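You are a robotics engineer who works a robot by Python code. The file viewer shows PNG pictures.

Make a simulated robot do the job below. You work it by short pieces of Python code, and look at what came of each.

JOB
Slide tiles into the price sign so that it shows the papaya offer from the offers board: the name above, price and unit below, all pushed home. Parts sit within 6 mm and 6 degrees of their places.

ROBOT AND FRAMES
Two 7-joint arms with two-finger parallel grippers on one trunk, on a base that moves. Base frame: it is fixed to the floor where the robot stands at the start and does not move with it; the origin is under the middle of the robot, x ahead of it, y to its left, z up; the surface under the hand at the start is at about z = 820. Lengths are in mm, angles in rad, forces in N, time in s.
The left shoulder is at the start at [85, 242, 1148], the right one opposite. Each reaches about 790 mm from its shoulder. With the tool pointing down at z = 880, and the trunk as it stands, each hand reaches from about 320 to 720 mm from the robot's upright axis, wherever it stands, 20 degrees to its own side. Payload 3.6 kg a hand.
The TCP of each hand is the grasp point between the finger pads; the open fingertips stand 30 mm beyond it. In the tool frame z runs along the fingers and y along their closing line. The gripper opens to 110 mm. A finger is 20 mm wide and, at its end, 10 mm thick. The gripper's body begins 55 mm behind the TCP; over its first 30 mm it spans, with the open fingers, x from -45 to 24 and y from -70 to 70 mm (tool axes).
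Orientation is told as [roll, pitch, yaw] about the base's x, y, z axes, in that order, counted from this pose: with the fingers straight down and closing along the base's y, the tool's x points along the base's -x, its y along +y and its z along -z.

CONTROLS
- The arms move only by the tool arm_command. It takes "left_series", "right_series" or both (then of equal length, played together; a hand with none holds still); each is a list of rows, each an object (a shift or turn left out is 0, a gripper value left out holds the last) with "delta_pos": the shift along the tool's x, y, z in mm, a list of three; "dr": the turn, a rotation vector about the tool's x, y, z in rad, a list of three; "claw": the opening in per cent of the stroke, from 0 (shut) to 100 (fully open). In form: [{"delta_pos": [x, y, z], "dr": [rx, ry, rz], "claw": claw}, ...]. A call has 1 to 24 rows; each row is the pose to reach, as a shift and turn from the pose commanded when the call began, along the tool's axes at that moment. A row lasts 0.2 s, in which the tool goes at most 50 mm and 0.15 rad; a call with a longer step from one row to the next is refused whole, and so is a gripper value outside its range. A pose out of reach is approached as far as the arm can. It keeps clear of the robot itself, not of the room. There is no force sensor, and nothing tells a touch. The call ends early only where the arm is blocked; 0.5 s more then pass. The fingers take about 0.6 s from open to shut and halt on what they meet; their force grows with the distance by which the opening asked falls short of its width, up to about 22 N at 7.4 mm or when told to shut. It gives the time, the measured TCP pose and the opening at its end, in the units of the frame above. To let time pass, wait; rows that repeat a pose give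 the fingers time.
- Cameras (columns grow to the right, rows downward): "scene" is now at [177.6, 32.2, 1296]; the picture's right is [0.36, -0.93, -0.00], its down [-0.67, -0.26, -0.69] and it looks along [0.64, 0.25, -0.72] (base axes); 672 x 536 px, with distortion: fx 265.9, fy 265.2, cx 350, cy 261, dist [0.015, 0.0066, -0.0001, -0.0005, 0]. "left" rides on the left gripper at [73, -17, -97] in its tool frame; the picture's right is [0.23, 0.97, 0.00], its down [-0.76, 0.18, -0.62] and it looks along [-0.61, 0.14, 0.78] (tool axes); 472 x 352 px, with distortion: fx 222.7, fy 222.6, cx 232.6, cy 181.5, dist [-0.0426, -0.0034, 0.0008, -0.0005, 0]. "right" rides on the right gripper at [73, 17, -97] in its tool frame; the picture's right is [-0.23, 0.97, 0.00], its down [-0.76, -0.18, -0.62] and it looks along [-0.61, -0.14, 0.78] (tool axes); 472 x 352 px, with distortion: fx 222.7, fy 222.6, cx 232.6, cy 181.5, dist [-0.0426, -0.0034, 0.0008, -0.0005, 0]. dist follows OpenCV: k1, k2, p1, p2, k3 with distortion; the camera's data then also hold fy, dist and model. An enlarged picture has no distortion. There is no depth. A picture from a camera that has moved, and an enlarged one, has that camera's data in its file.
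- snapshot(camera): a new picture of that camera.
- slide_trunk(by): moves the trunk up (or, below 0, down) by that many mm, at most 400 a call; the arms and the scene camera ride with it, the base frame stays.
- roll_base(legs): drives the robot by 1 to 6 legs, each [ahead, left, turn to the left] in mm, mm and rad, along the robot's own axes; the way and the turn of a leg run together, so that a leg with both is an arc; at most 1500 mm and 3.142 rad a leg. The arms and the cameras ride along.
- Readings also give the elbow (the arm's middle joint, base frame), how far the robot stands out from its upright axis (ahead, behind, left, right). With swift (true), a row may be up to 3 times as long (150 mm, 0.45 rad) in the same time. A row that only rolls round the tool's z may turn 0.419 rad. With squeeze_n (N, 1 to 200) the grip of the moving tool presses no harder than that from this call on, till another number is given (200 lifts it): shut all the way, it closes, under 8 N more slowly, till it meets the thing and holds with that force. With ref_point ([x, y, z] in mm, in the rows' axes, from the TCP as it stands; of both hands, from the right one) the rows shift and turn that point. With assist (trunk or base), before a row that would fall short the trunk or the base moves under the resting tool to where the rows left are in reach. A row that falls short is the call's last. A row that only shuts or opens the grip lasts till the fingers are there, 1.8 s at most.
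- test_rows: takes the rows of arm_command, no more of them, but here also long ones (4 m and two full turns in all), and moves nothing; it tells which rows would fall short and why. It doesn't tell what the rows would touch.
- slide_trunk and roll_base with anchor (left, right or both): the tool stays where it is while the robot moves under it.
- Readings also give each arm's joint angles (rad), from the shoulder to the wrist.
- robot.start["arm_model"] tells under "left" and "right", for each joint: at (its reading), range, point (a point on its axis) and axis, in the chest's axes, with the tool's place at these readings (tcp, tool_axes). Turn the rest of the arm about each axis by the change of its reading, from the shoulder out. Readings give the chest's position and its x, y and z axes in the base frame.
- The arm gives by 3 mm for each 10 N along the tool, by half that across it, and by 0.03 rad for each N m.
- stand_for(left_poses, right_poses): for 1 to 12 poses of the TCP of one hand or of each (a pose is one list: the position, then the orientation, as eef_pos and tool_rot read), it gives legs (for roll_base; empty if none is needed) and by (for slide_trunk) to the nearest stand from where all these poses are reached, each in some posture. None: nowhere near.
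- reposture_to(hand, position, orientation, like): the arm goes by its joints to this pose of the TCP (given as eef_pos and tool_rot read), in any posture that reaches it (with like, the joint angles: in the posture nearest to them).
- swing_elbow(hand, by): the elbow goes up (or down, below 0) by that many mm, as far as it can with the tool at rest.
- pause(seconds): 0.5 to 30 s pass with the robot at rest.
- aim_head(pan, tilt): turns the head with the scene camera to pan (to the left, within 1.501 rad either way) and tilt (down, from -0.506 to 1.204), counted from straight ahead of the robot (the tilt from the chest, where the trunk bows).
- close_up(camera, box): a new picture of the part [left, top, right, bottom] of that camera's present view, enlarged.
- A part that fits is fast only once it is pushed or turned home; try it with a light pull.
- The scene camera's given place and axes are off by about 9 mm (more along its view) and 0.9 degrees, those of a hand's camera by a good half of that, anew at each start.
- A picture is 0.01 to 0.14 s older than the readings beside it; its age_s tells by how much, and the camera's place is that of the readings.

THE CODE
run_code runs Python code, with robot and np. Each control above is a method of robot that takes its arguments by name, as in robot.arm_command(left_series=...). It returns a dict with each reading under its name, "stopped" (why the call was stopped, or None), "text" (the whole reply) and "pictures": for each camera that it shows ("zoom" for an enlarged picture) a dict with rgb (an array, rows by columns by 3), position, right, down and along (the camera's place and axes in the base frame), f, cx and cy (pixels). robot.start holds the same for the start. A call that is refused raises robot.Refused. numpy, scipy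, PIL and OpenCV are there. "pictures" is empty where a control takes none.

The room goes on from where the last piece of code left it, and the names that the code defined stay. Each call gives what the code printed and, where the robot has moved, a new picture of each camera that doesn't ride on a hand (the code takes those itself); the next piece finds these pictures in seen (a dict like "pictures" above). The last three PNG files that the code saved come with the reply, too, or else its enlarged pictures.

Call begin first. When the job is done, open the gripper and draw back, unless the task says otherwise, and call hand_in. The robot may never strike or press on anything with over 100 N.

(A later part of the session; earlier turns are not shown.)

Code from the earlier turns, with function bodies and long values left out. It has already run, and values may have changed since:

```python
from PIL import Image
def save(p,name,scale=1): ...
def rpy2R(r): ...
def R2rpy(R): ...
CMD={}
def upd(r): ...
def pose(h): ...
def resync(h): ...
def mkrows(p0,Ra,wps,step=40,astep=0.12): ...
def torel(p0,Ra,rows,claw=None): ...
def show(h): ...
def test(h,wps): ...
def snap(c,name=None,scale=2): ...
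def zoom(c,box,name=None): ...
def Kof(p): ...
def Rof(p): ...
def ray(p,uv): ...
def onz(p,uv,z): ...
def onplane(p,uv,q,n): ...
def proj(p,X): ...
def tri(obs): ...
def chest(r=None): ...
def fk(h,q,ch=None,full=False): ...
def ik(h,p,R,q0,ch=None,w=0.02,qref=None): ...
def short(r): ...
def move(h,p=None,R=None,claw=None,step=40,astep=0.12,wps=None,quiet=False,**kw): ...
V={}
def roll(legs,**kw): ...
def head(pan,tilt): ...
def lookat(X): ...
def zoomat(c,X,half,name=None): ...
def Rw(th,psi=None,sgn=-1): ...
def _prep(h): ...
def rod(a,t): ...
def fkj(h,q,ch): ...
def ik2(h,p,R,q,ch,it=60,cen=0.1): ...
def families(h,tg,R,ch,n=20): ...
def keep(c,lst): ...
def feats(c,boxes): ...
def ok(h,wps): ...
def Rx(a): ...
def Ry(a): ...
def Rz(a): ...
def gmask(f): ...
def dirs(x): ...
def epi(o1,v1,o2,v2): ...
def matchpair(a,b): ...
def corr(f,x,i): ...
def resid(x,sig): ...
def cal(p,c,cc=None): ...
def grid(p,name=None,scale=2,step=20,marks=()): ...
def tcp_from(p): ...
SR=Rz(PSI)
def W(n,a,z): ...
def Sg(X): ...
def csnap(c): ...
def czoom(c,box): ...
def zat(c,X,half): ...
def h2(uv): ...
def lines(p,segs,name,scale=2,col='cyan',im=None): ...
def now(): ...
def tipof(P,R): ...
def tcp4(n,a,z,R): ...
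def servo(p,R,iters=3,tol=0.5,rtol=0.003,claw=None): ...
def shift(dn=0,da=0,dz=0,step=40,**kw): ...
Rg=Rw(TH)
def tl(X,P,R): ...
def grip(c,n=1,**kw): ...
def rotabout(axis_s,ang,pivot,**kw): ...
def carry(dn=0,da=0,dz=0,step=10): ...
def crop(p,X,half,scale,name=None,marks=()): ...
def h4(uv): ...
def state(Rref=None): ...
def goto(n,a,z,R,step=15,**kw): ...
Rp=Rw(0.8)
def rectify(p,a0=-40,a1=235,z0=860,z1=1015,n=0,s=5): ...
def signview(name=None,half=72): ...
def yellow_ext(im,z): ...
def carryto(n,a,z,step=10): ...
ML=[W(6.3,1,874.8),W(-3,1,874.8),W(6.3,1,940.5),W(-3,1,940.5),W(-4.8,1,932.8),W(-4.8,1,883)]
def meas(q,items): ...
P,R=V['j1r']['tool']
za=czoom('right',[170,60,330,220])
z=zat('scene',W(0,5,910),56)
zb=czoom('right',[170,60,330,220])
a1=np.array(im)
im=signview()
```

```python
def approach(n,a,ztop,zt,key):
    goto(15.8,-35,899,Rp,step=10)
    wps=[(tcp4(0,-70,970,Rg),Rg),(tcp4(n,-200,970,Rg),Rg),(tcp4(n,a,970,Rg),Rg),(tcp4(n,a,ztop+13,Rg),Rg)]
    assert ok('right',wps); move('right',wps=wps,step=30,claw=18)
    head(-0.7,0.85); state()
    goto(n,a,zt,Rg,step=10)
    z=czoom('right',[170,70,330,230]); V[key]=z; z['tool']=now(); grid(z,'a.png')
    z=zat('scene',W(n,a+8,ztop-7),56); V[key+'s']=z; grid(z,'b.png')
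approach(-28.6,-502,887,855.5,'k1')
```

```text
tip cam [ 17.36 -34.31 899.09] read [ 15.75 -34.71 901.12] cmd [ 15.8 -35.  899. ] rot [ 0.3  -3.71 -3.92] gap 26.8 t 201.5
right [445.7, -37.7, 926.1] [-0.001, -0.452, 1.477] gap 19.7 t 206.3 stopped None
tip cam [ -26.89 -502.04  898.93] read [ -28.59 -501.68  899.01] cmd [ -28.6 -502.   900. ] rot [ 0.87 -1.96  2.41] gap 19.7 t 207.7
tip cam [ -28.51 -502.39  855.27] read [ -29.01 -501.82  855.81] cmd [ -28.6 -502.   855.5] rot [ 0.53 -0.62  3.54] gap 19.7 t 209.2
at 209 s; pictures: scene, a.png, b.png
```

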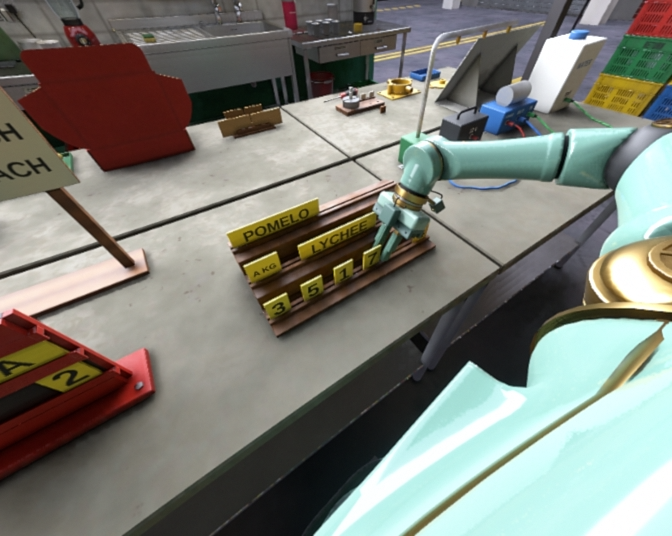

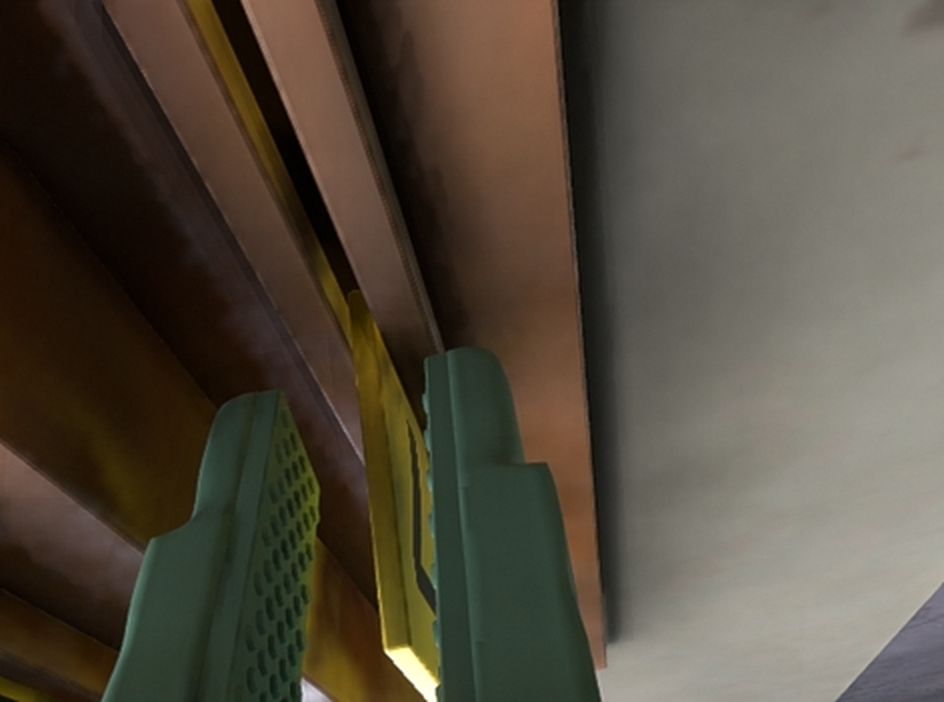

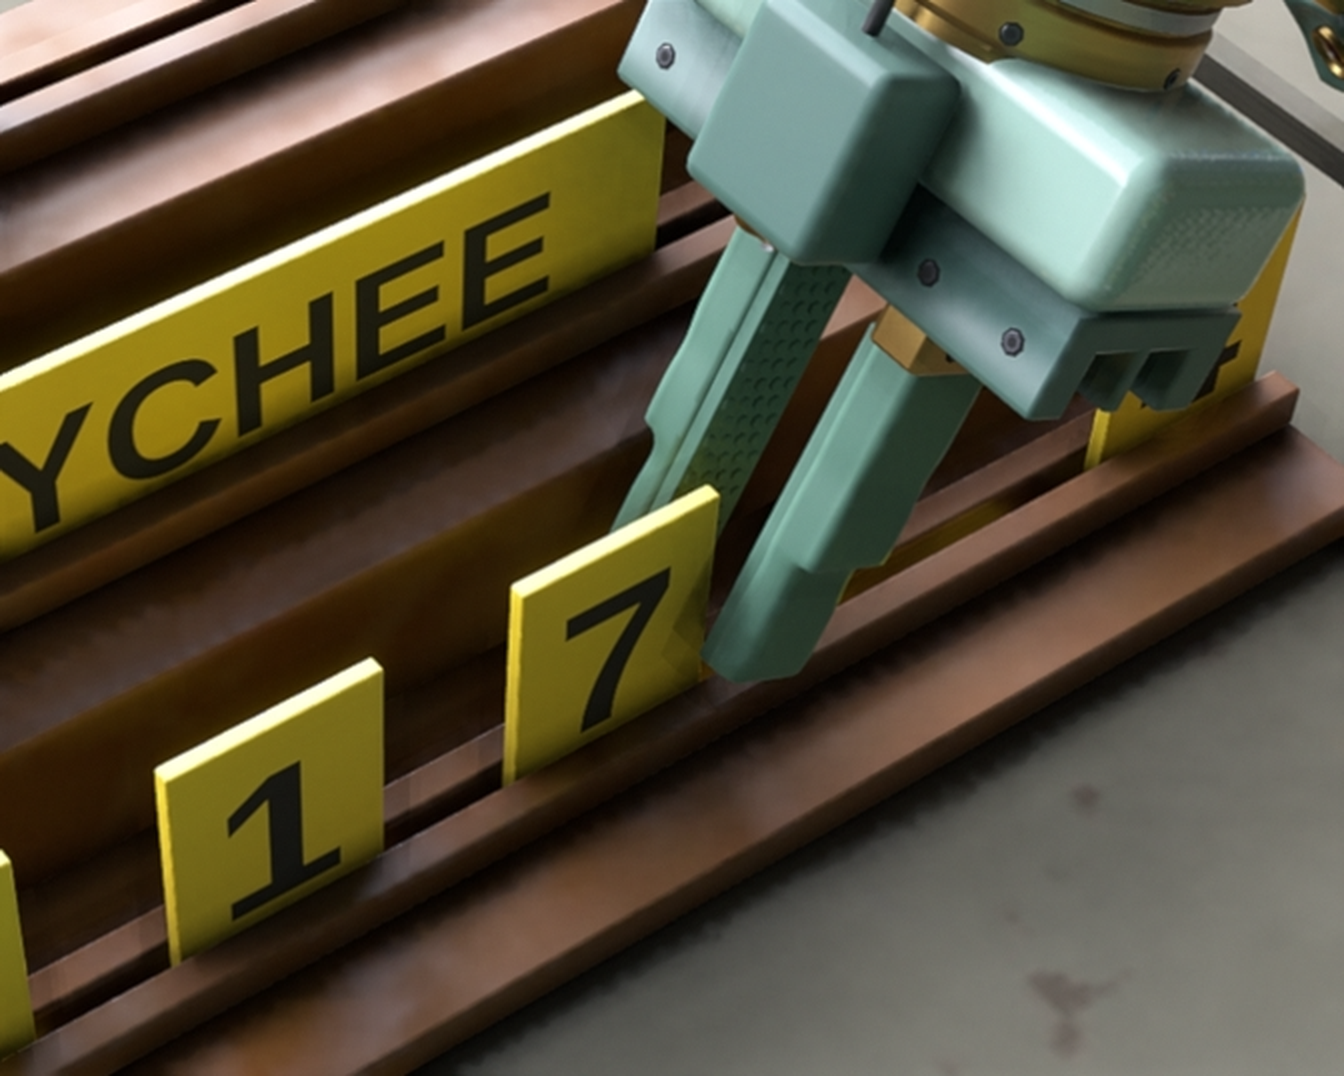

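```python
def centring(key,uvs,a):
    P,R=V[key]['tool']; ys=[]
    for uv in uvs:
        X=onplane(V[key],h2(uv),W(0,a,0),SR[:,1]); print(Sg(X),tl(X,P,R)); ys.append(tl(X,P,R)[1])
    off=-(np.mean(ys)-0.1); print('off',off); assert abs(off)<2
    if abs(off)>0.3: shift(dn=off)
def to_mouth(key,a_pre,z_pre,zc=922):
    grip(0,3)
    c=Sg(tipof(*CMD['right']))
    carry(dz=20,step=4); carryto(c[0],c[1],zc,8); carryto(-5,c[1]+7,zc,6)
    za=czoom('right',[170,60,330,220])
    for a in (-380,-200):
        if a>c[1]+30: carryto(-5 if a<-300 else -2,a,zc)
    head(0.0,0.8)
    carryto(1.3,a_pre-25,z_pre); carryto(1.3,a_pre,z_pre,6)
    z=zat('scene',W(0,-10,910),56); V[key]=crop(z,W(0,-15,908),140,4,'a.png',marks=[(ML,'cyan')])
    zb=czoom('right',[170,60,330,220]); Image.fromarray(np.hstack([np.array(grid(za)),np.array(grid(zb))])).save('b.png')
centring('k1',[(386,650),(409,645)],-503.6)
to_mouth('k2',-50,905.5)
```

```text
[ -27.05 -503.6   888.4 ] [-13.33  -1.47  -0.35]
[ -30.23 -503.6   888.24] [-13.27   1.7   -0.21]
off -0.015470203860592807
right [444.5, -37.6, 882.6] [0.0, -0.452, 1.477] gap 2.7 t 210.1 stopped None
tip [ -27.27 -501.74  874.47] read [ -28.62 -501.68  875.21] cmd [ -28.6 -502.   875.5] rot [ 1.4  -0.15  1.68] gap 2.7 t 211.5
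tip [ -26.94 -502.27  920.71] read [ -29.04 -501.28  921.89] cmd [ -28.6 -502.   922. ] rot [ 0.68 -1.94  2.16] gap 2.7 t 213.1
tip [  -4.15 -494.89  923.21] read [  -5.75 -494.03  922.41] cmd [  -5. -495.  922.] rot [1.88 0.96 2.8 ] gap 2.7 t 214.5
tip [  -4.97 -378.09  921.54] read [  -4.68 -378.08  922.11] cmd [  -5. -380.  922.] rot [ 0.27 -0.5   2.04] gap 2.7 t 217.3
tip [  -2.46 -201.5   922.98] read [  -3.3  -199.92  923.71] cmd [  -2. -200.  922.] rot [-0.24 -0.59  0.41] gap 2.7 t 221.6
tip [  1.7  -73.44 908.12] read [  0.53 -73.05 908.91] cmd [  1.3 -75.  905.5] rot [2.07 1.47 2.15] gap 2.7 t 226.2
tip [  2.02 -47.81 906.09] read [  0.72 -49.47 906.09] cmd [  1.3 -50.  905.5] rot [ 0.53 -1.71  3.39] gap 2.7 t 227.4
at 227 s; pictures: scene, a.png, b.png
```

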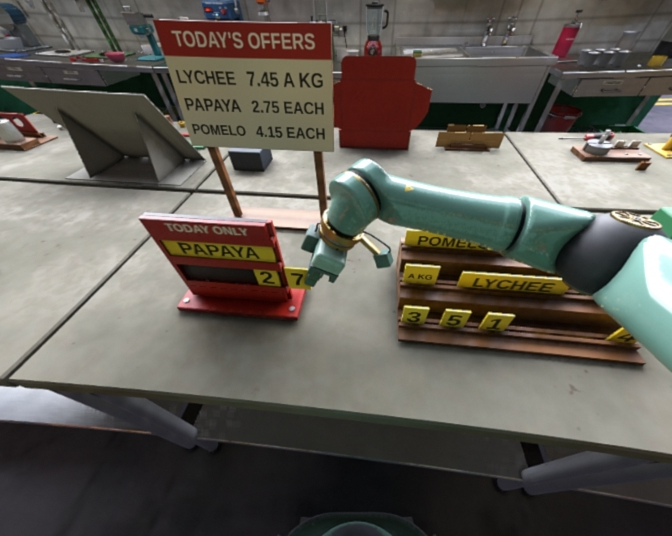

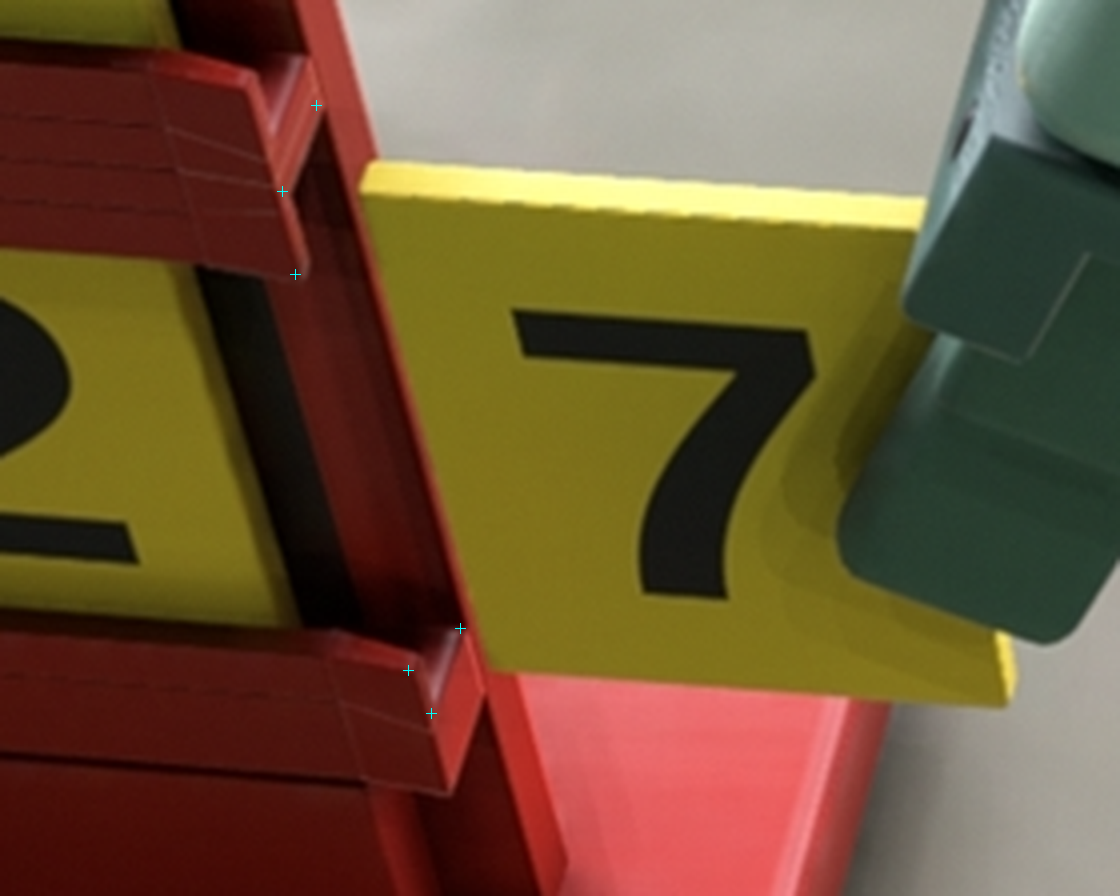

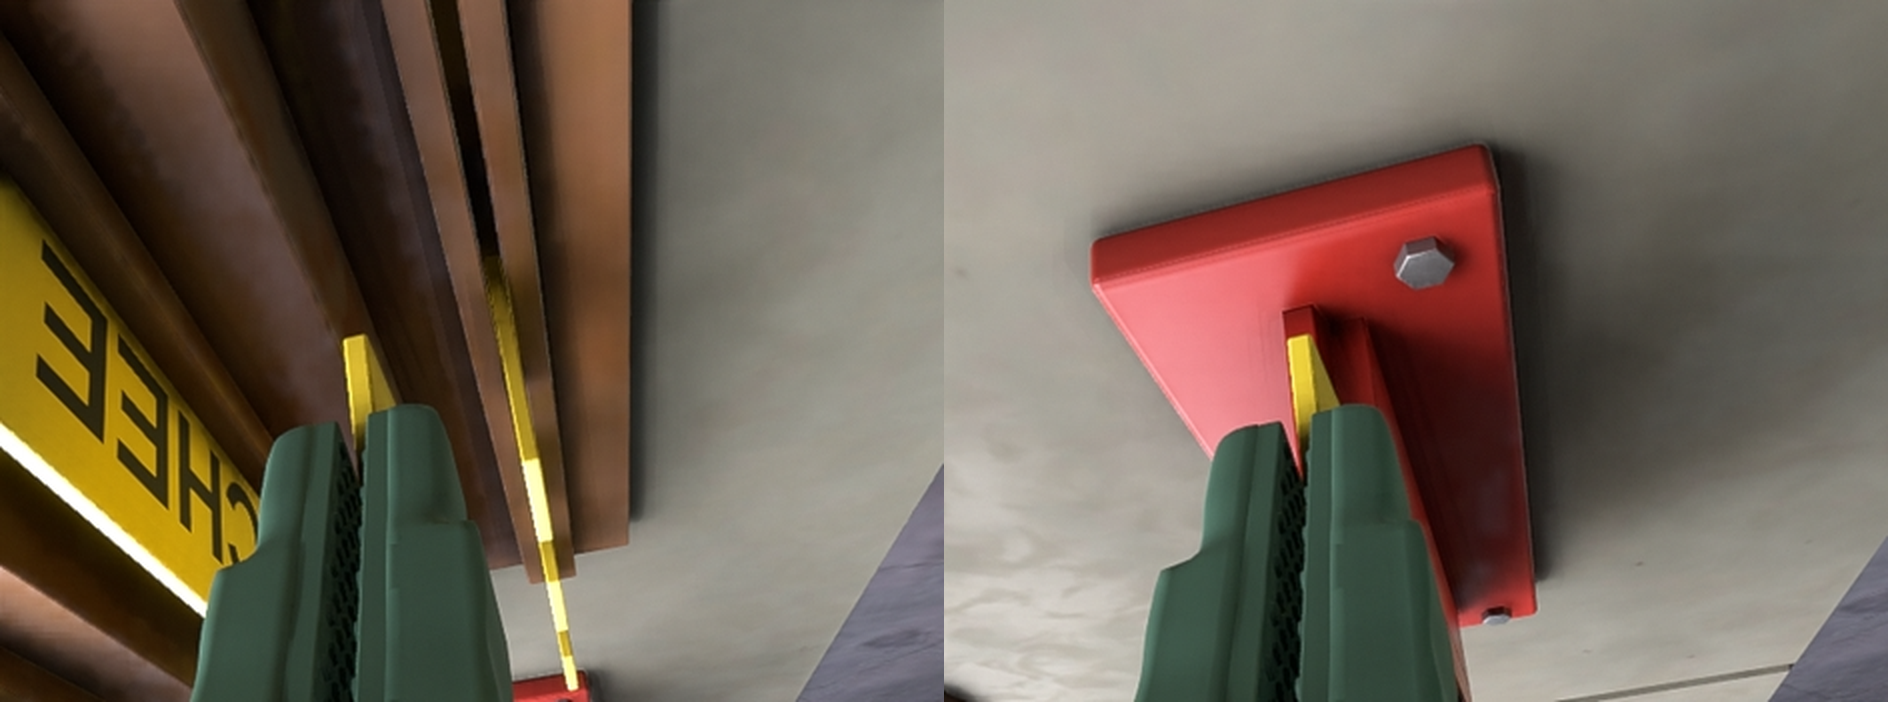

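```python
meas(V['k2'],[('TLf',(361,195),0),('BLf',(490,668),0),('BRf',(1008,708),0),('ceil back 940.5',(323,107),6.3),('floor front 874.8',(437,711),-3)])
carry(dz=-0.2,da=16,step=2.5); carry(da=21,step=2.5)
im=signview('a.png'); print(yellow_ext(im,925))
grid(czoom('right',[170,60,330,220]),'b.png')
```

```text
TLf [ -0.    -3.81 937.34]
BLf [ -0.    -3.84 877.86]
BRf [ -0.   -48.77 878.02]
ceil back 940.5 [  6.3    0.48 940.33]
floor front 874.8 [ -3.     0.44 875.22]
tip [  1.63 -34.34 905.7 ] read [  1.04 -33.8  905.57] cmd [  1.3 -34.  905.3] rot [-0.98 -1.14  1.88] gap 2.7 t 229.4
tip [  1.85 -13.11 906.56] read [  1.28 -12.53 905.45] cmd [  1.3 -13.  905.3] rot [-2.07 -0.63  1.69] gap 2.7 t 231.4
(np.float64(78.2), np.float64(-7.8))
at 231 s; pictures: scene, a.png, b.png
```

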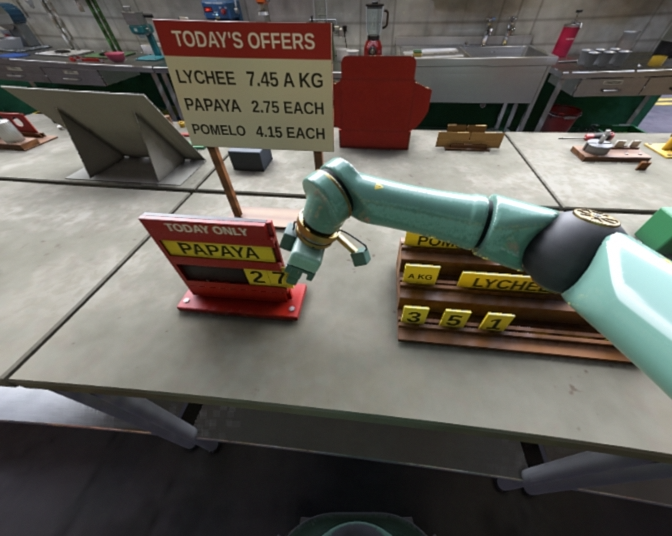

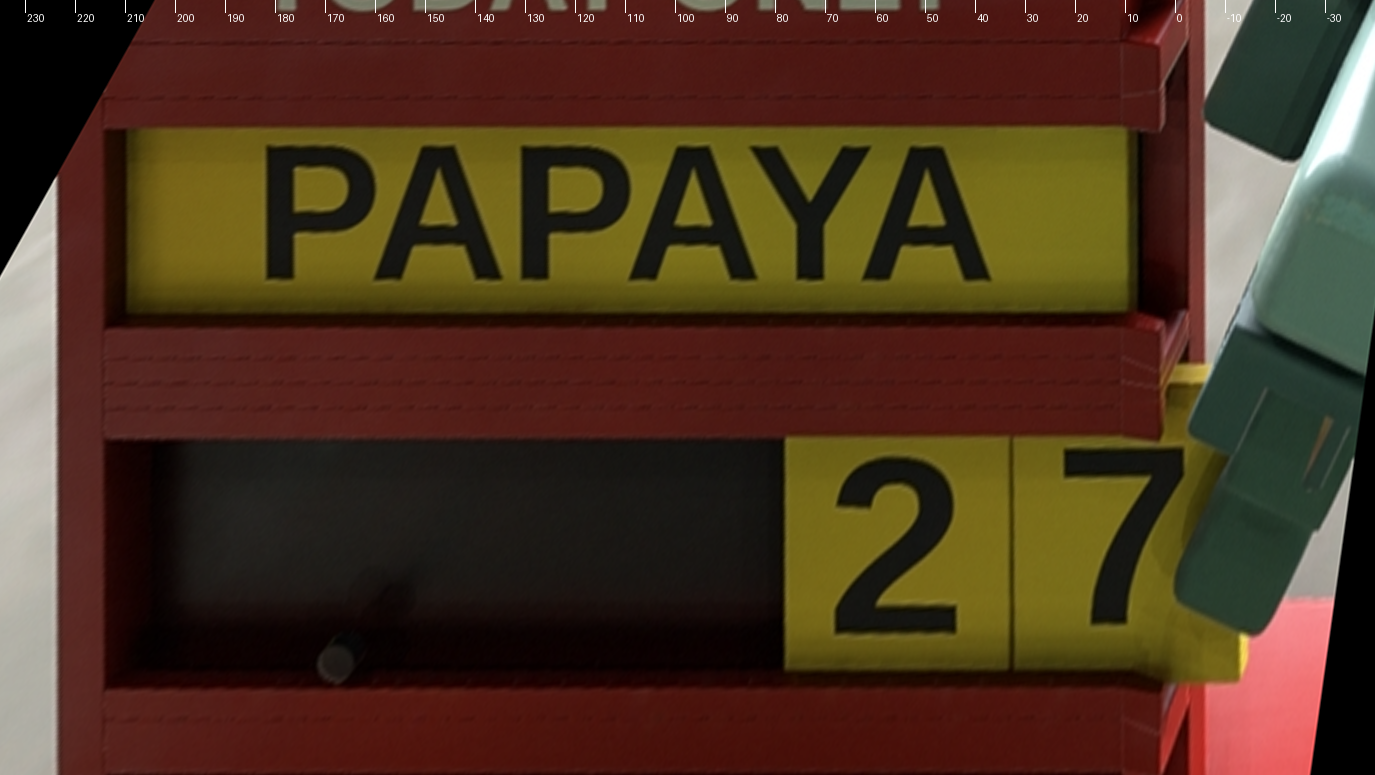

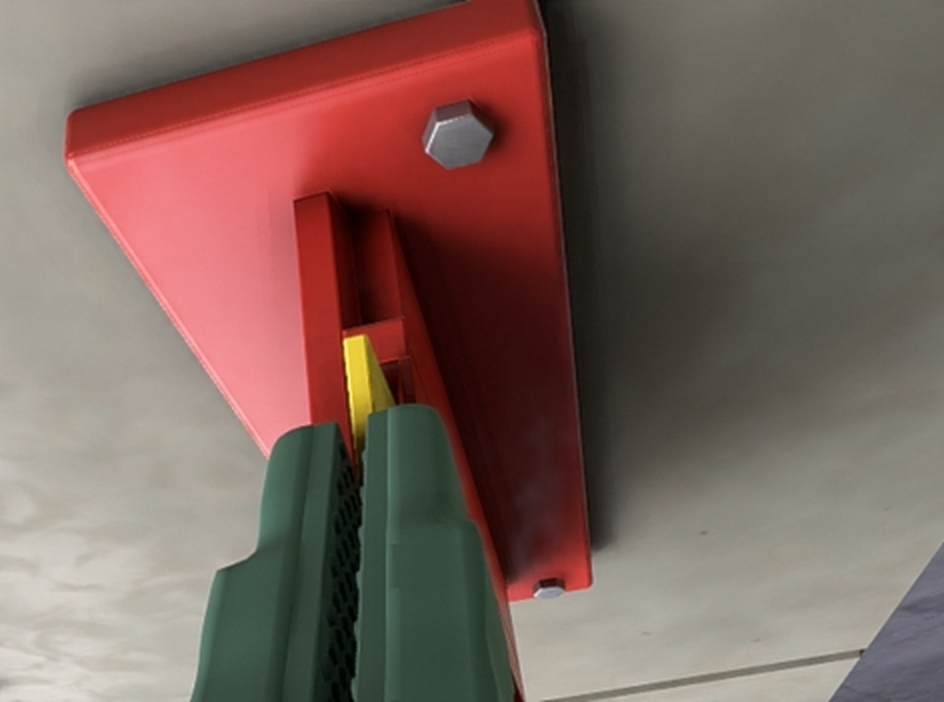

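```python
def release_push(a_end=5):
    grip(24,3)
    shift(da=-22,step=8)
    goto(16.5,-34,899,Rp,astep=0.08)
    goto(16.2,-12,899,Rp,step=3)
    goto(15.8,a_end,899,Rp,step=3)
    im=signview('c.png'); print(yellow_ext(im,925)); return yellow_ext(im,925)
e=release_push()
assert abs(e[0]-104)<3
approach(-28.9,-351.8,887,855.5,'l1')
```

```text
right [522.9, 447.3, 935.2] [0.002, -0.455, 1.477] gap 26.8 t 232.4 stopped None
right [520.2, 425.4, 934.1] [0.0, -0.455, 1.475] gap 26.8 t 233.4 stopped None
tip cam [ 18.82 -33.44 901.03] read [ 17.05 -32.37 901.02] cmd [ 16.5 -34.  899. ] rot [-0.98 -4.8   1.79] gap 26.8 t 234.9
tip cam [ 17.43 -10.85 899.33] read [ 16.71 -10.42 900.49] cmd [ 16.2 -12.  899. ] rot [ 3.76 -0.91  3.  ] gap 26.8 t 236.8
tip cam [ 14.98   6.23 900.54] read [ 15.21   7.21 900.09] cmd [ 15.8   5.  899. ] rot [ 4.54 -0.56  3.49] gap 26.8 t 238.3
(np.float64(104.8), np.float64(14.0))
tip cam [ 16.86 -35.11 900.17] read [ 15.21 -33.42 899.45] cmd [ 15.8 -35.  899. ] rot [ 7.53 -0.79  2.42] gap 26.8 t 239.5
right [459.8, 112.9, 926.1] [0.001, -0.452, 1.475] gap 19.9 t 243.3 stopped None
tip cam [ -27.34 -351.04  900.7 ] read [ -28.26 -350.59  899.49] cmd [ -28.9 -351.8  900. ] rot [ 0.8  -0.55 -0.03] gap 19.9 t 244.8
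tip cam [ -27.44 -351.01  854.82] read [ -28.54 -350.77  855.31] cmd [ -28.9 -351.8  855.5] rot [ 0.   -1.16  0.3 ] gap 19.9 t 246.1
at 246 s; pictures: scene, c.png, a.png, b.png
```

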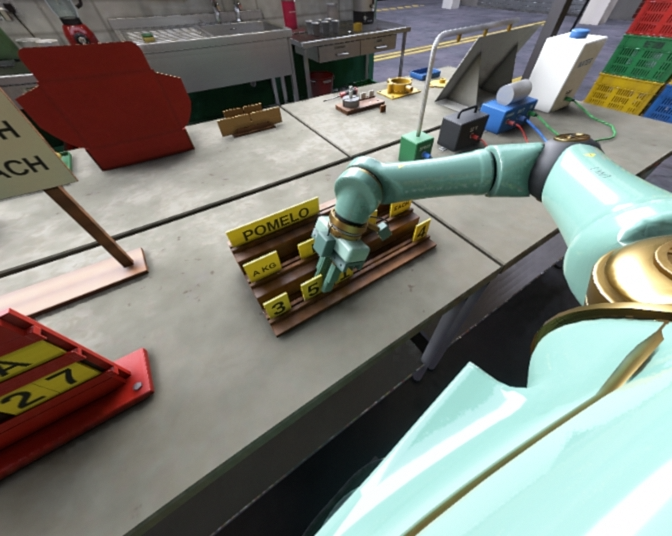

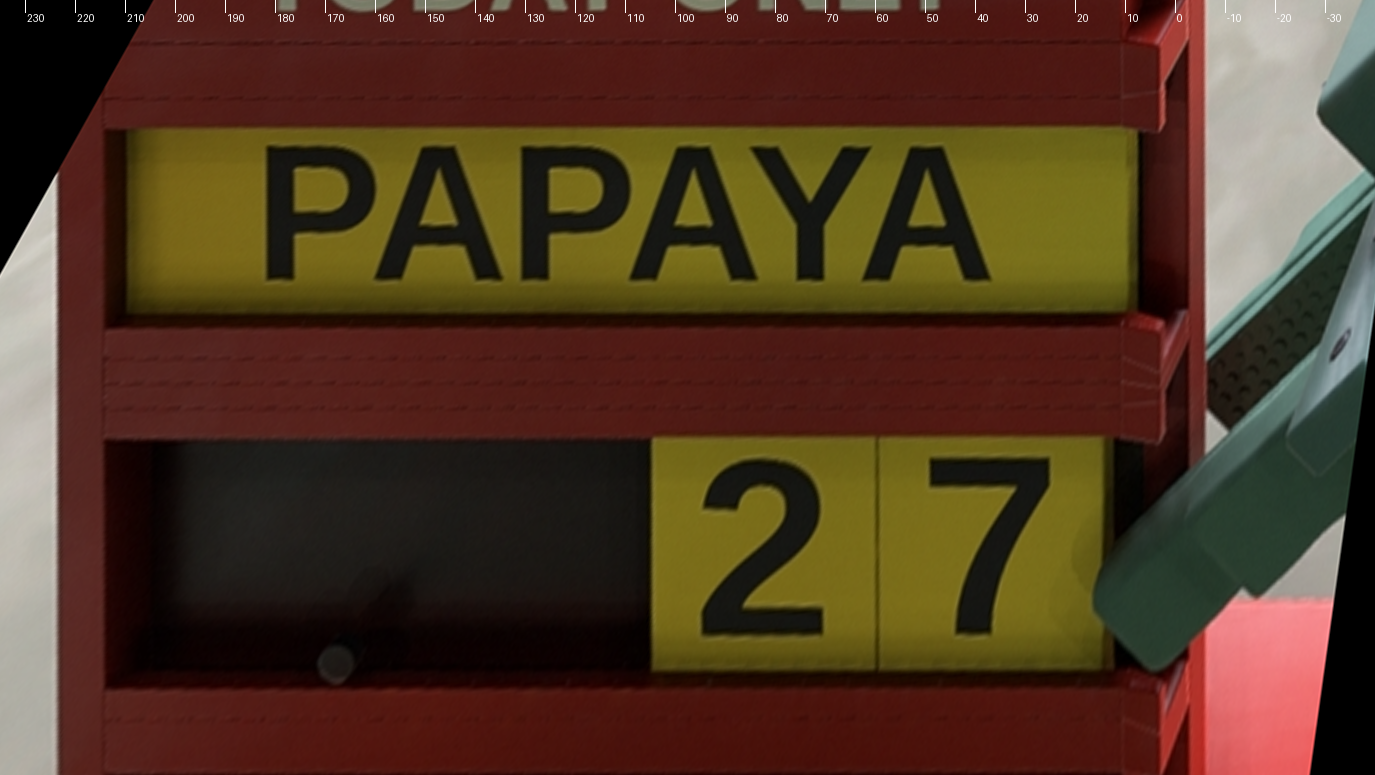

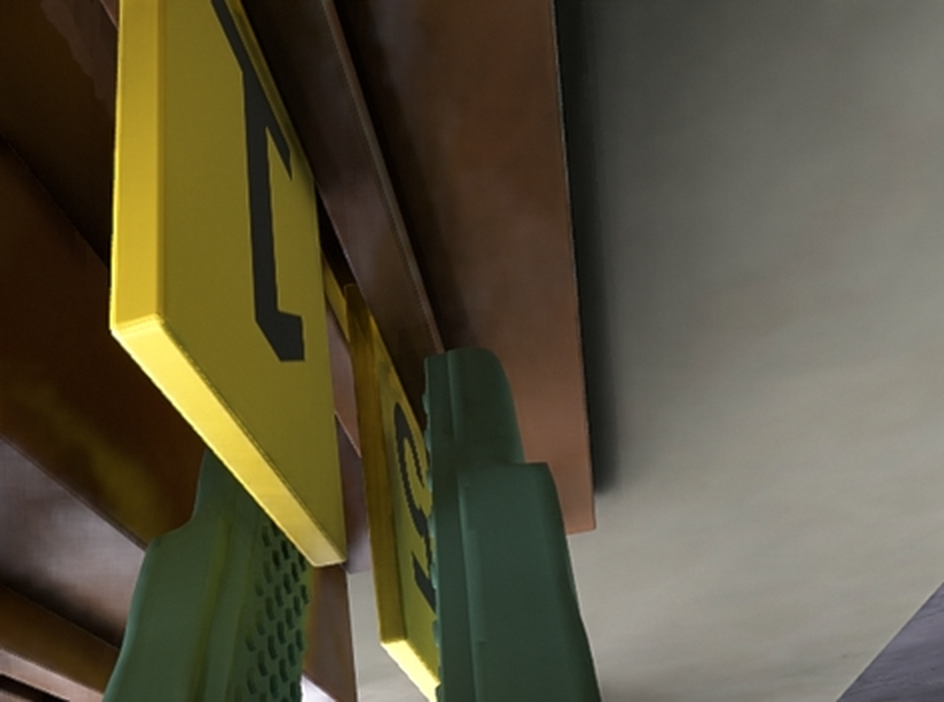

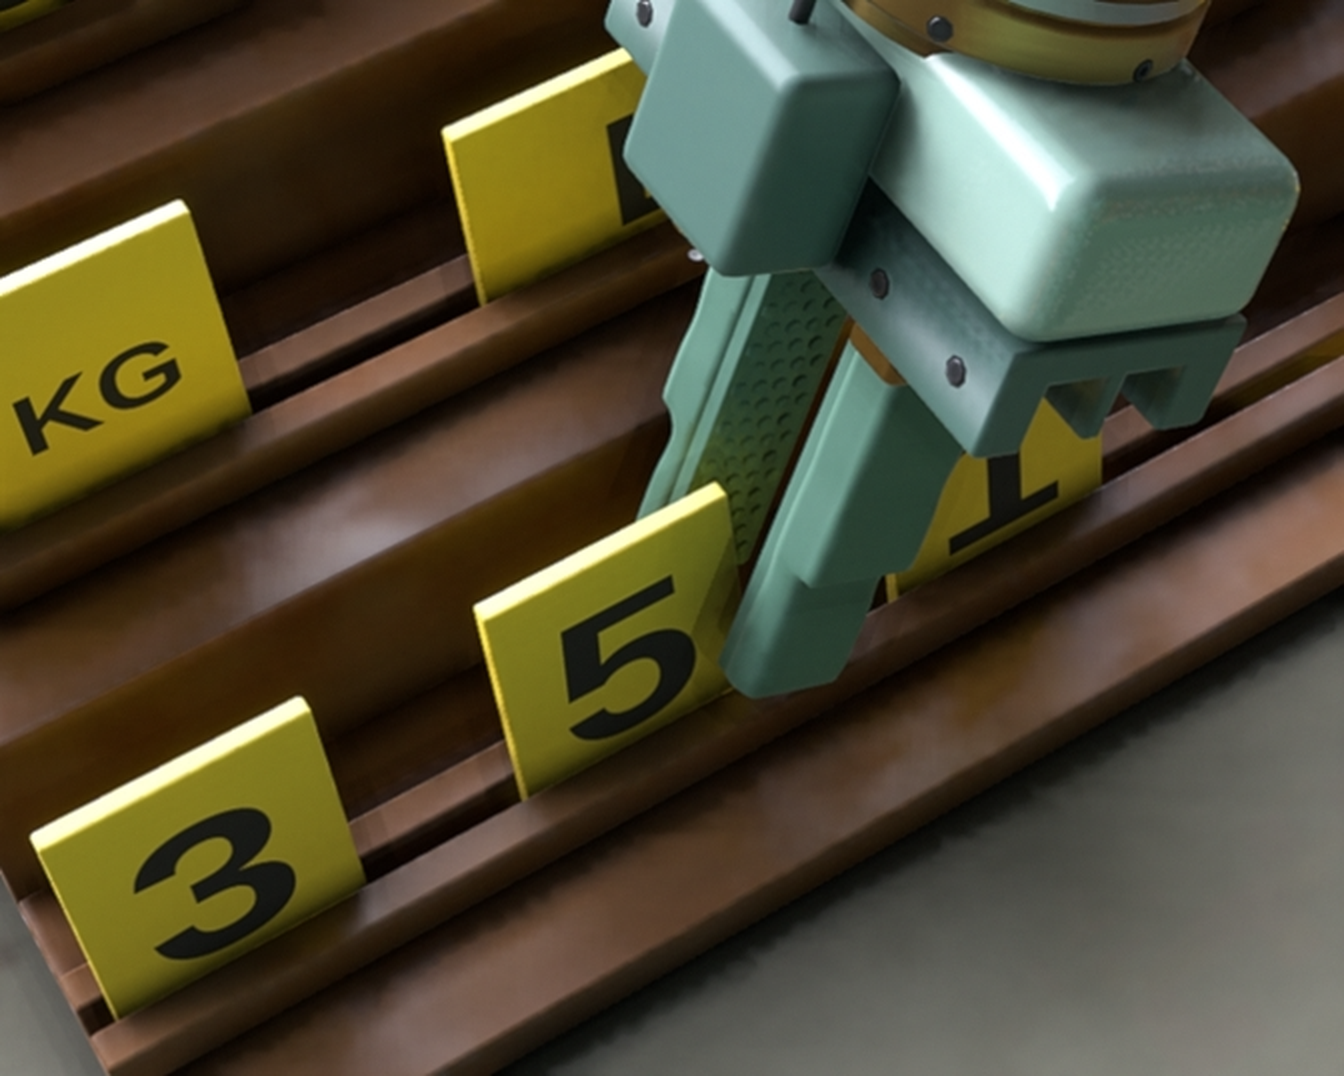

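```python
centring('l1',[(381,644),(404,639)],-353.4)
to_mouth('l2',-50,905.3)
```

```text
[ -25.65 -353.4   887.38] [-12.01  -1.82  -0.36]
[ -28.81 -353.4   887.23] [-11.95   1.34  -0.23]
off 0.34258415849180346
right [459.3, 112.7, 882.4] [0.0, -0.45, 1.475] gap 19.9 t 246.4 stopped None
right [459.7, 112.6, 882.7] [0.001, -0.452, 1.475] gap 2.9 t 247.4 stopped None
tip [ -29.41 -350.06  876.09] read [ -28.94 -351.57  877.99] cmd [ -28.56 -351.8   875.5 ] rot [ 0.68 -0.49 -0.39] gap 2.9 t 248.7
tip [ -27.76 -350.44  922.37] read [ -28.58 -350.42  922.99] cmd [ -28.56 -351.8   922.  ] rot [ 0.36 -1.54 -0.57] gap 2.9 t 250.4
tip [  -5.49 -345.26  923.45] read [  -4.9  -343.6   923.39] cmd [  -5.  -344.8  922. ] rot [-0.44 -0.41  1.47] gap 2.9 t 251.6
tip [  -2.27 -198.76  922.21] read [  -3.03 -200.75  923.79] cmd [  -2. -200.  922.] rot [ 0.22  0.64 -0.84] gap 2.9 t 255.0
tip [  0.16 -75.96 906.94] read [  0.19 -75.85 907.29] cmd [  1.3 -75.  905.3] rot [ 0.93 -2.15  1.03] gap 2.9 t 259.5
tip [  2.11 -50.42 906.  ] read [  0.77 -48.77 906.79] cmd [  1.3 -50.  905.3] rot [-0.88 -0.6  -0.34] gap 2.9 t 260.9
at 261 s; pictures: scene, a.png, b.png
```

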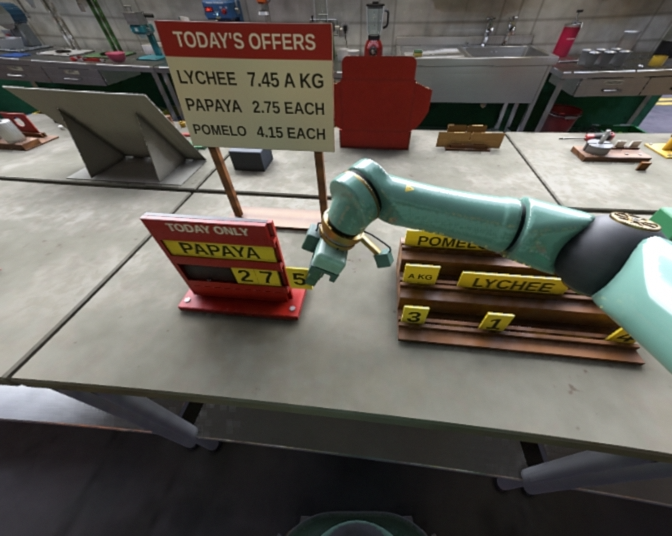

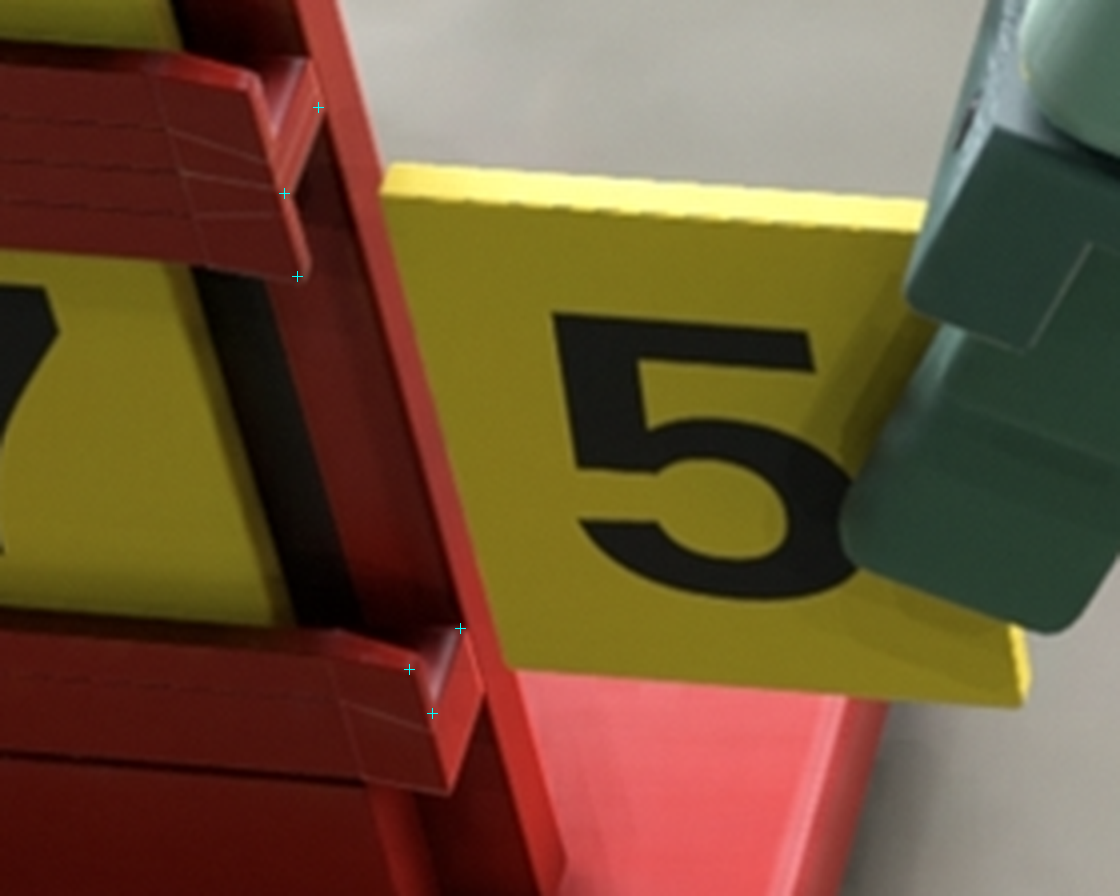

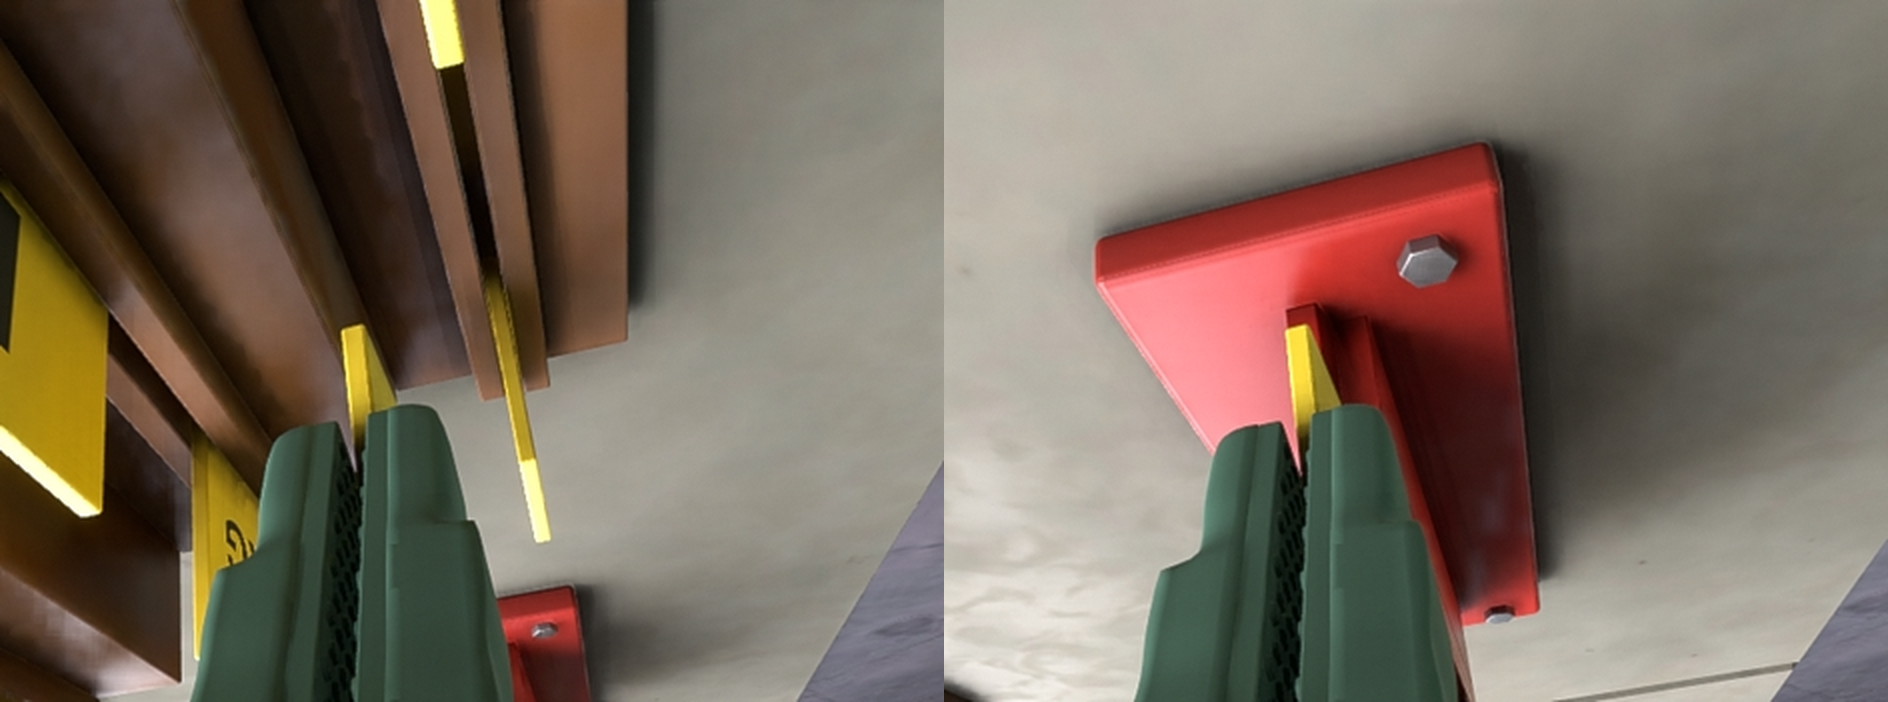

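```python
meas(V['l2'],[('TLf',(383,197),0),('BLf',(508,667),0),('BRf',(1022,708),0),('ceil back 940.5',(325,109),6.3),('floor front 874.8',(438,711),-3)])
carry(dz=-0.2,da=17,step=2.5); carry(da=20.7,step=2.5)
im=signview('a.png'); print(yellow_ext(im,925))
```

```text
TLf [  0.    -5.48 937.52]
BLf [  0.    -5.44 878.18]
BRf [ -0.   -50.15 878.23]
ceil back 940.5 [  6.3    0.47 940.36]
floor front 874.8 [ -3.     0.41 875.17]
tip [  2.17 -32.93 906.4 ] read [  2.42 -32.93 907.59] cmd [  1.3 -33.  905.1] rot [ 0.13  1.01 -0.11] gap 2.9 t 262.6
tip [  2.1  -11.75 905.74] read [  1.49 -11.72 906.69] cmd [  1.3 -12.3 905.1] rot [ 0.24 -1.16 -0.13] gap 2.9 t 264.7
(np.float64(123.8), np.float64(-5.4))
at 265 s; pictures: scene, a.png
```

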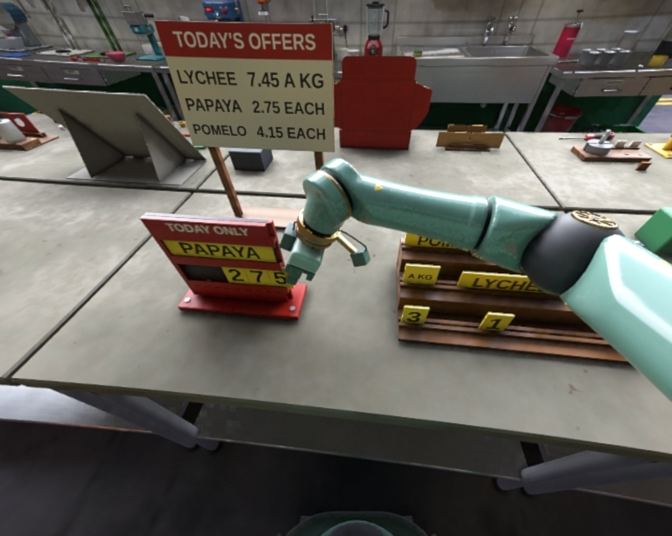

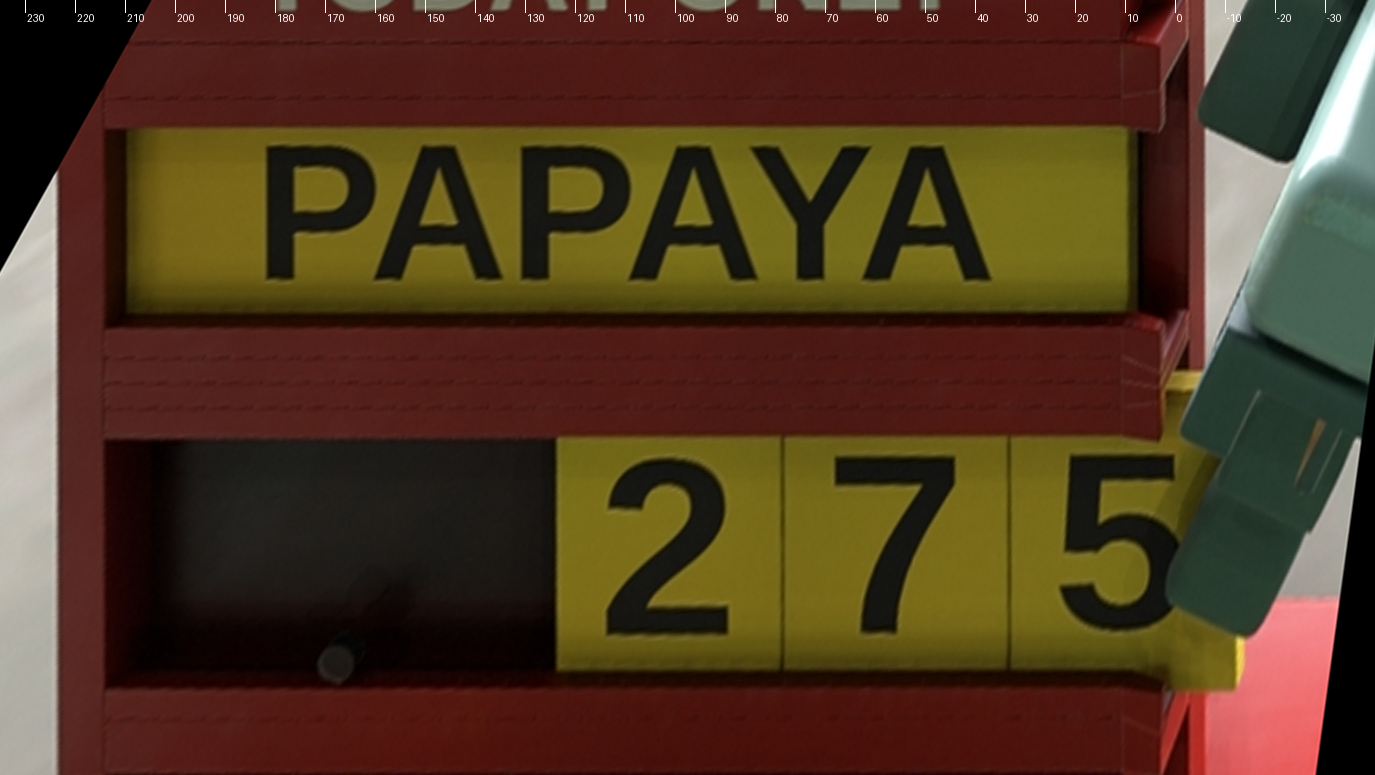

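```python
e=release_push()
assert abs(e[0]-149.5)<3
approach(41.7,-646,927,895.5,'n1')
```

```text
right [522.5, 447.5, 933.2] [0.001, -0.45, 1.473] gap 26.8 t 265.7 stopped None
right [519.2, 425.9, 933.2] [0.001, -0.45, 1.473] gap 26.8 t 266.7 stopped None
tip cam [ 16.62 -34.47 898.72] read [ 16.88 -33.99 899.72] cmd [ 16.5 -34.  899. ] rot [-0.16  2.4  -0.14] gap 26.8 t 268.1
tip cam [ 17.31 -11.13 900.36] read [ 16.18 -11.89 900.48] cmd [ 16.2 -12.  899. ] rot [-0.28 -0.92 -1.06] gap 26.8 t 270.0
tip cam [ 15.76   3.64 900.55] read [ 15.74   5.55 898.68] cmd [ 15.8   5.  899. ] rot [-1.83 -1.73 -0.78] gap 26.8 t 271.5
(np.float64(148.2), np.float64(11.8))
tip cam [ 15.14 -34.17 899.6 ] read [ 15.53 -34.66 898.88] cmd [ 15.8 -35.  899. ] rot [-1.3  -0.11 -0.66] gap 26.8 t 272.7
right [501.9, -188.7, 966.7] [0.003, -0.452, 1.47] gap 20.2 t 278.0 stopped None
tip cam [  45.4  -645.68  939.8 ] read [  44.59 -645.87  940.61] cmd [  41.7 -646.   940. ] rot [ 2.05  2.85 -4.47] gap 20.2 t 279.4
tip cam [  45.3  -646.74  894.69] read [  43.1  -645.01  896.31] cmd [  41.7 -646.   895.5] rot [ 1.04  1.9  -3.  ] gap 20.2 t 280.9
at 281 s; pictures: scene, c.png, a.png, b.png
```

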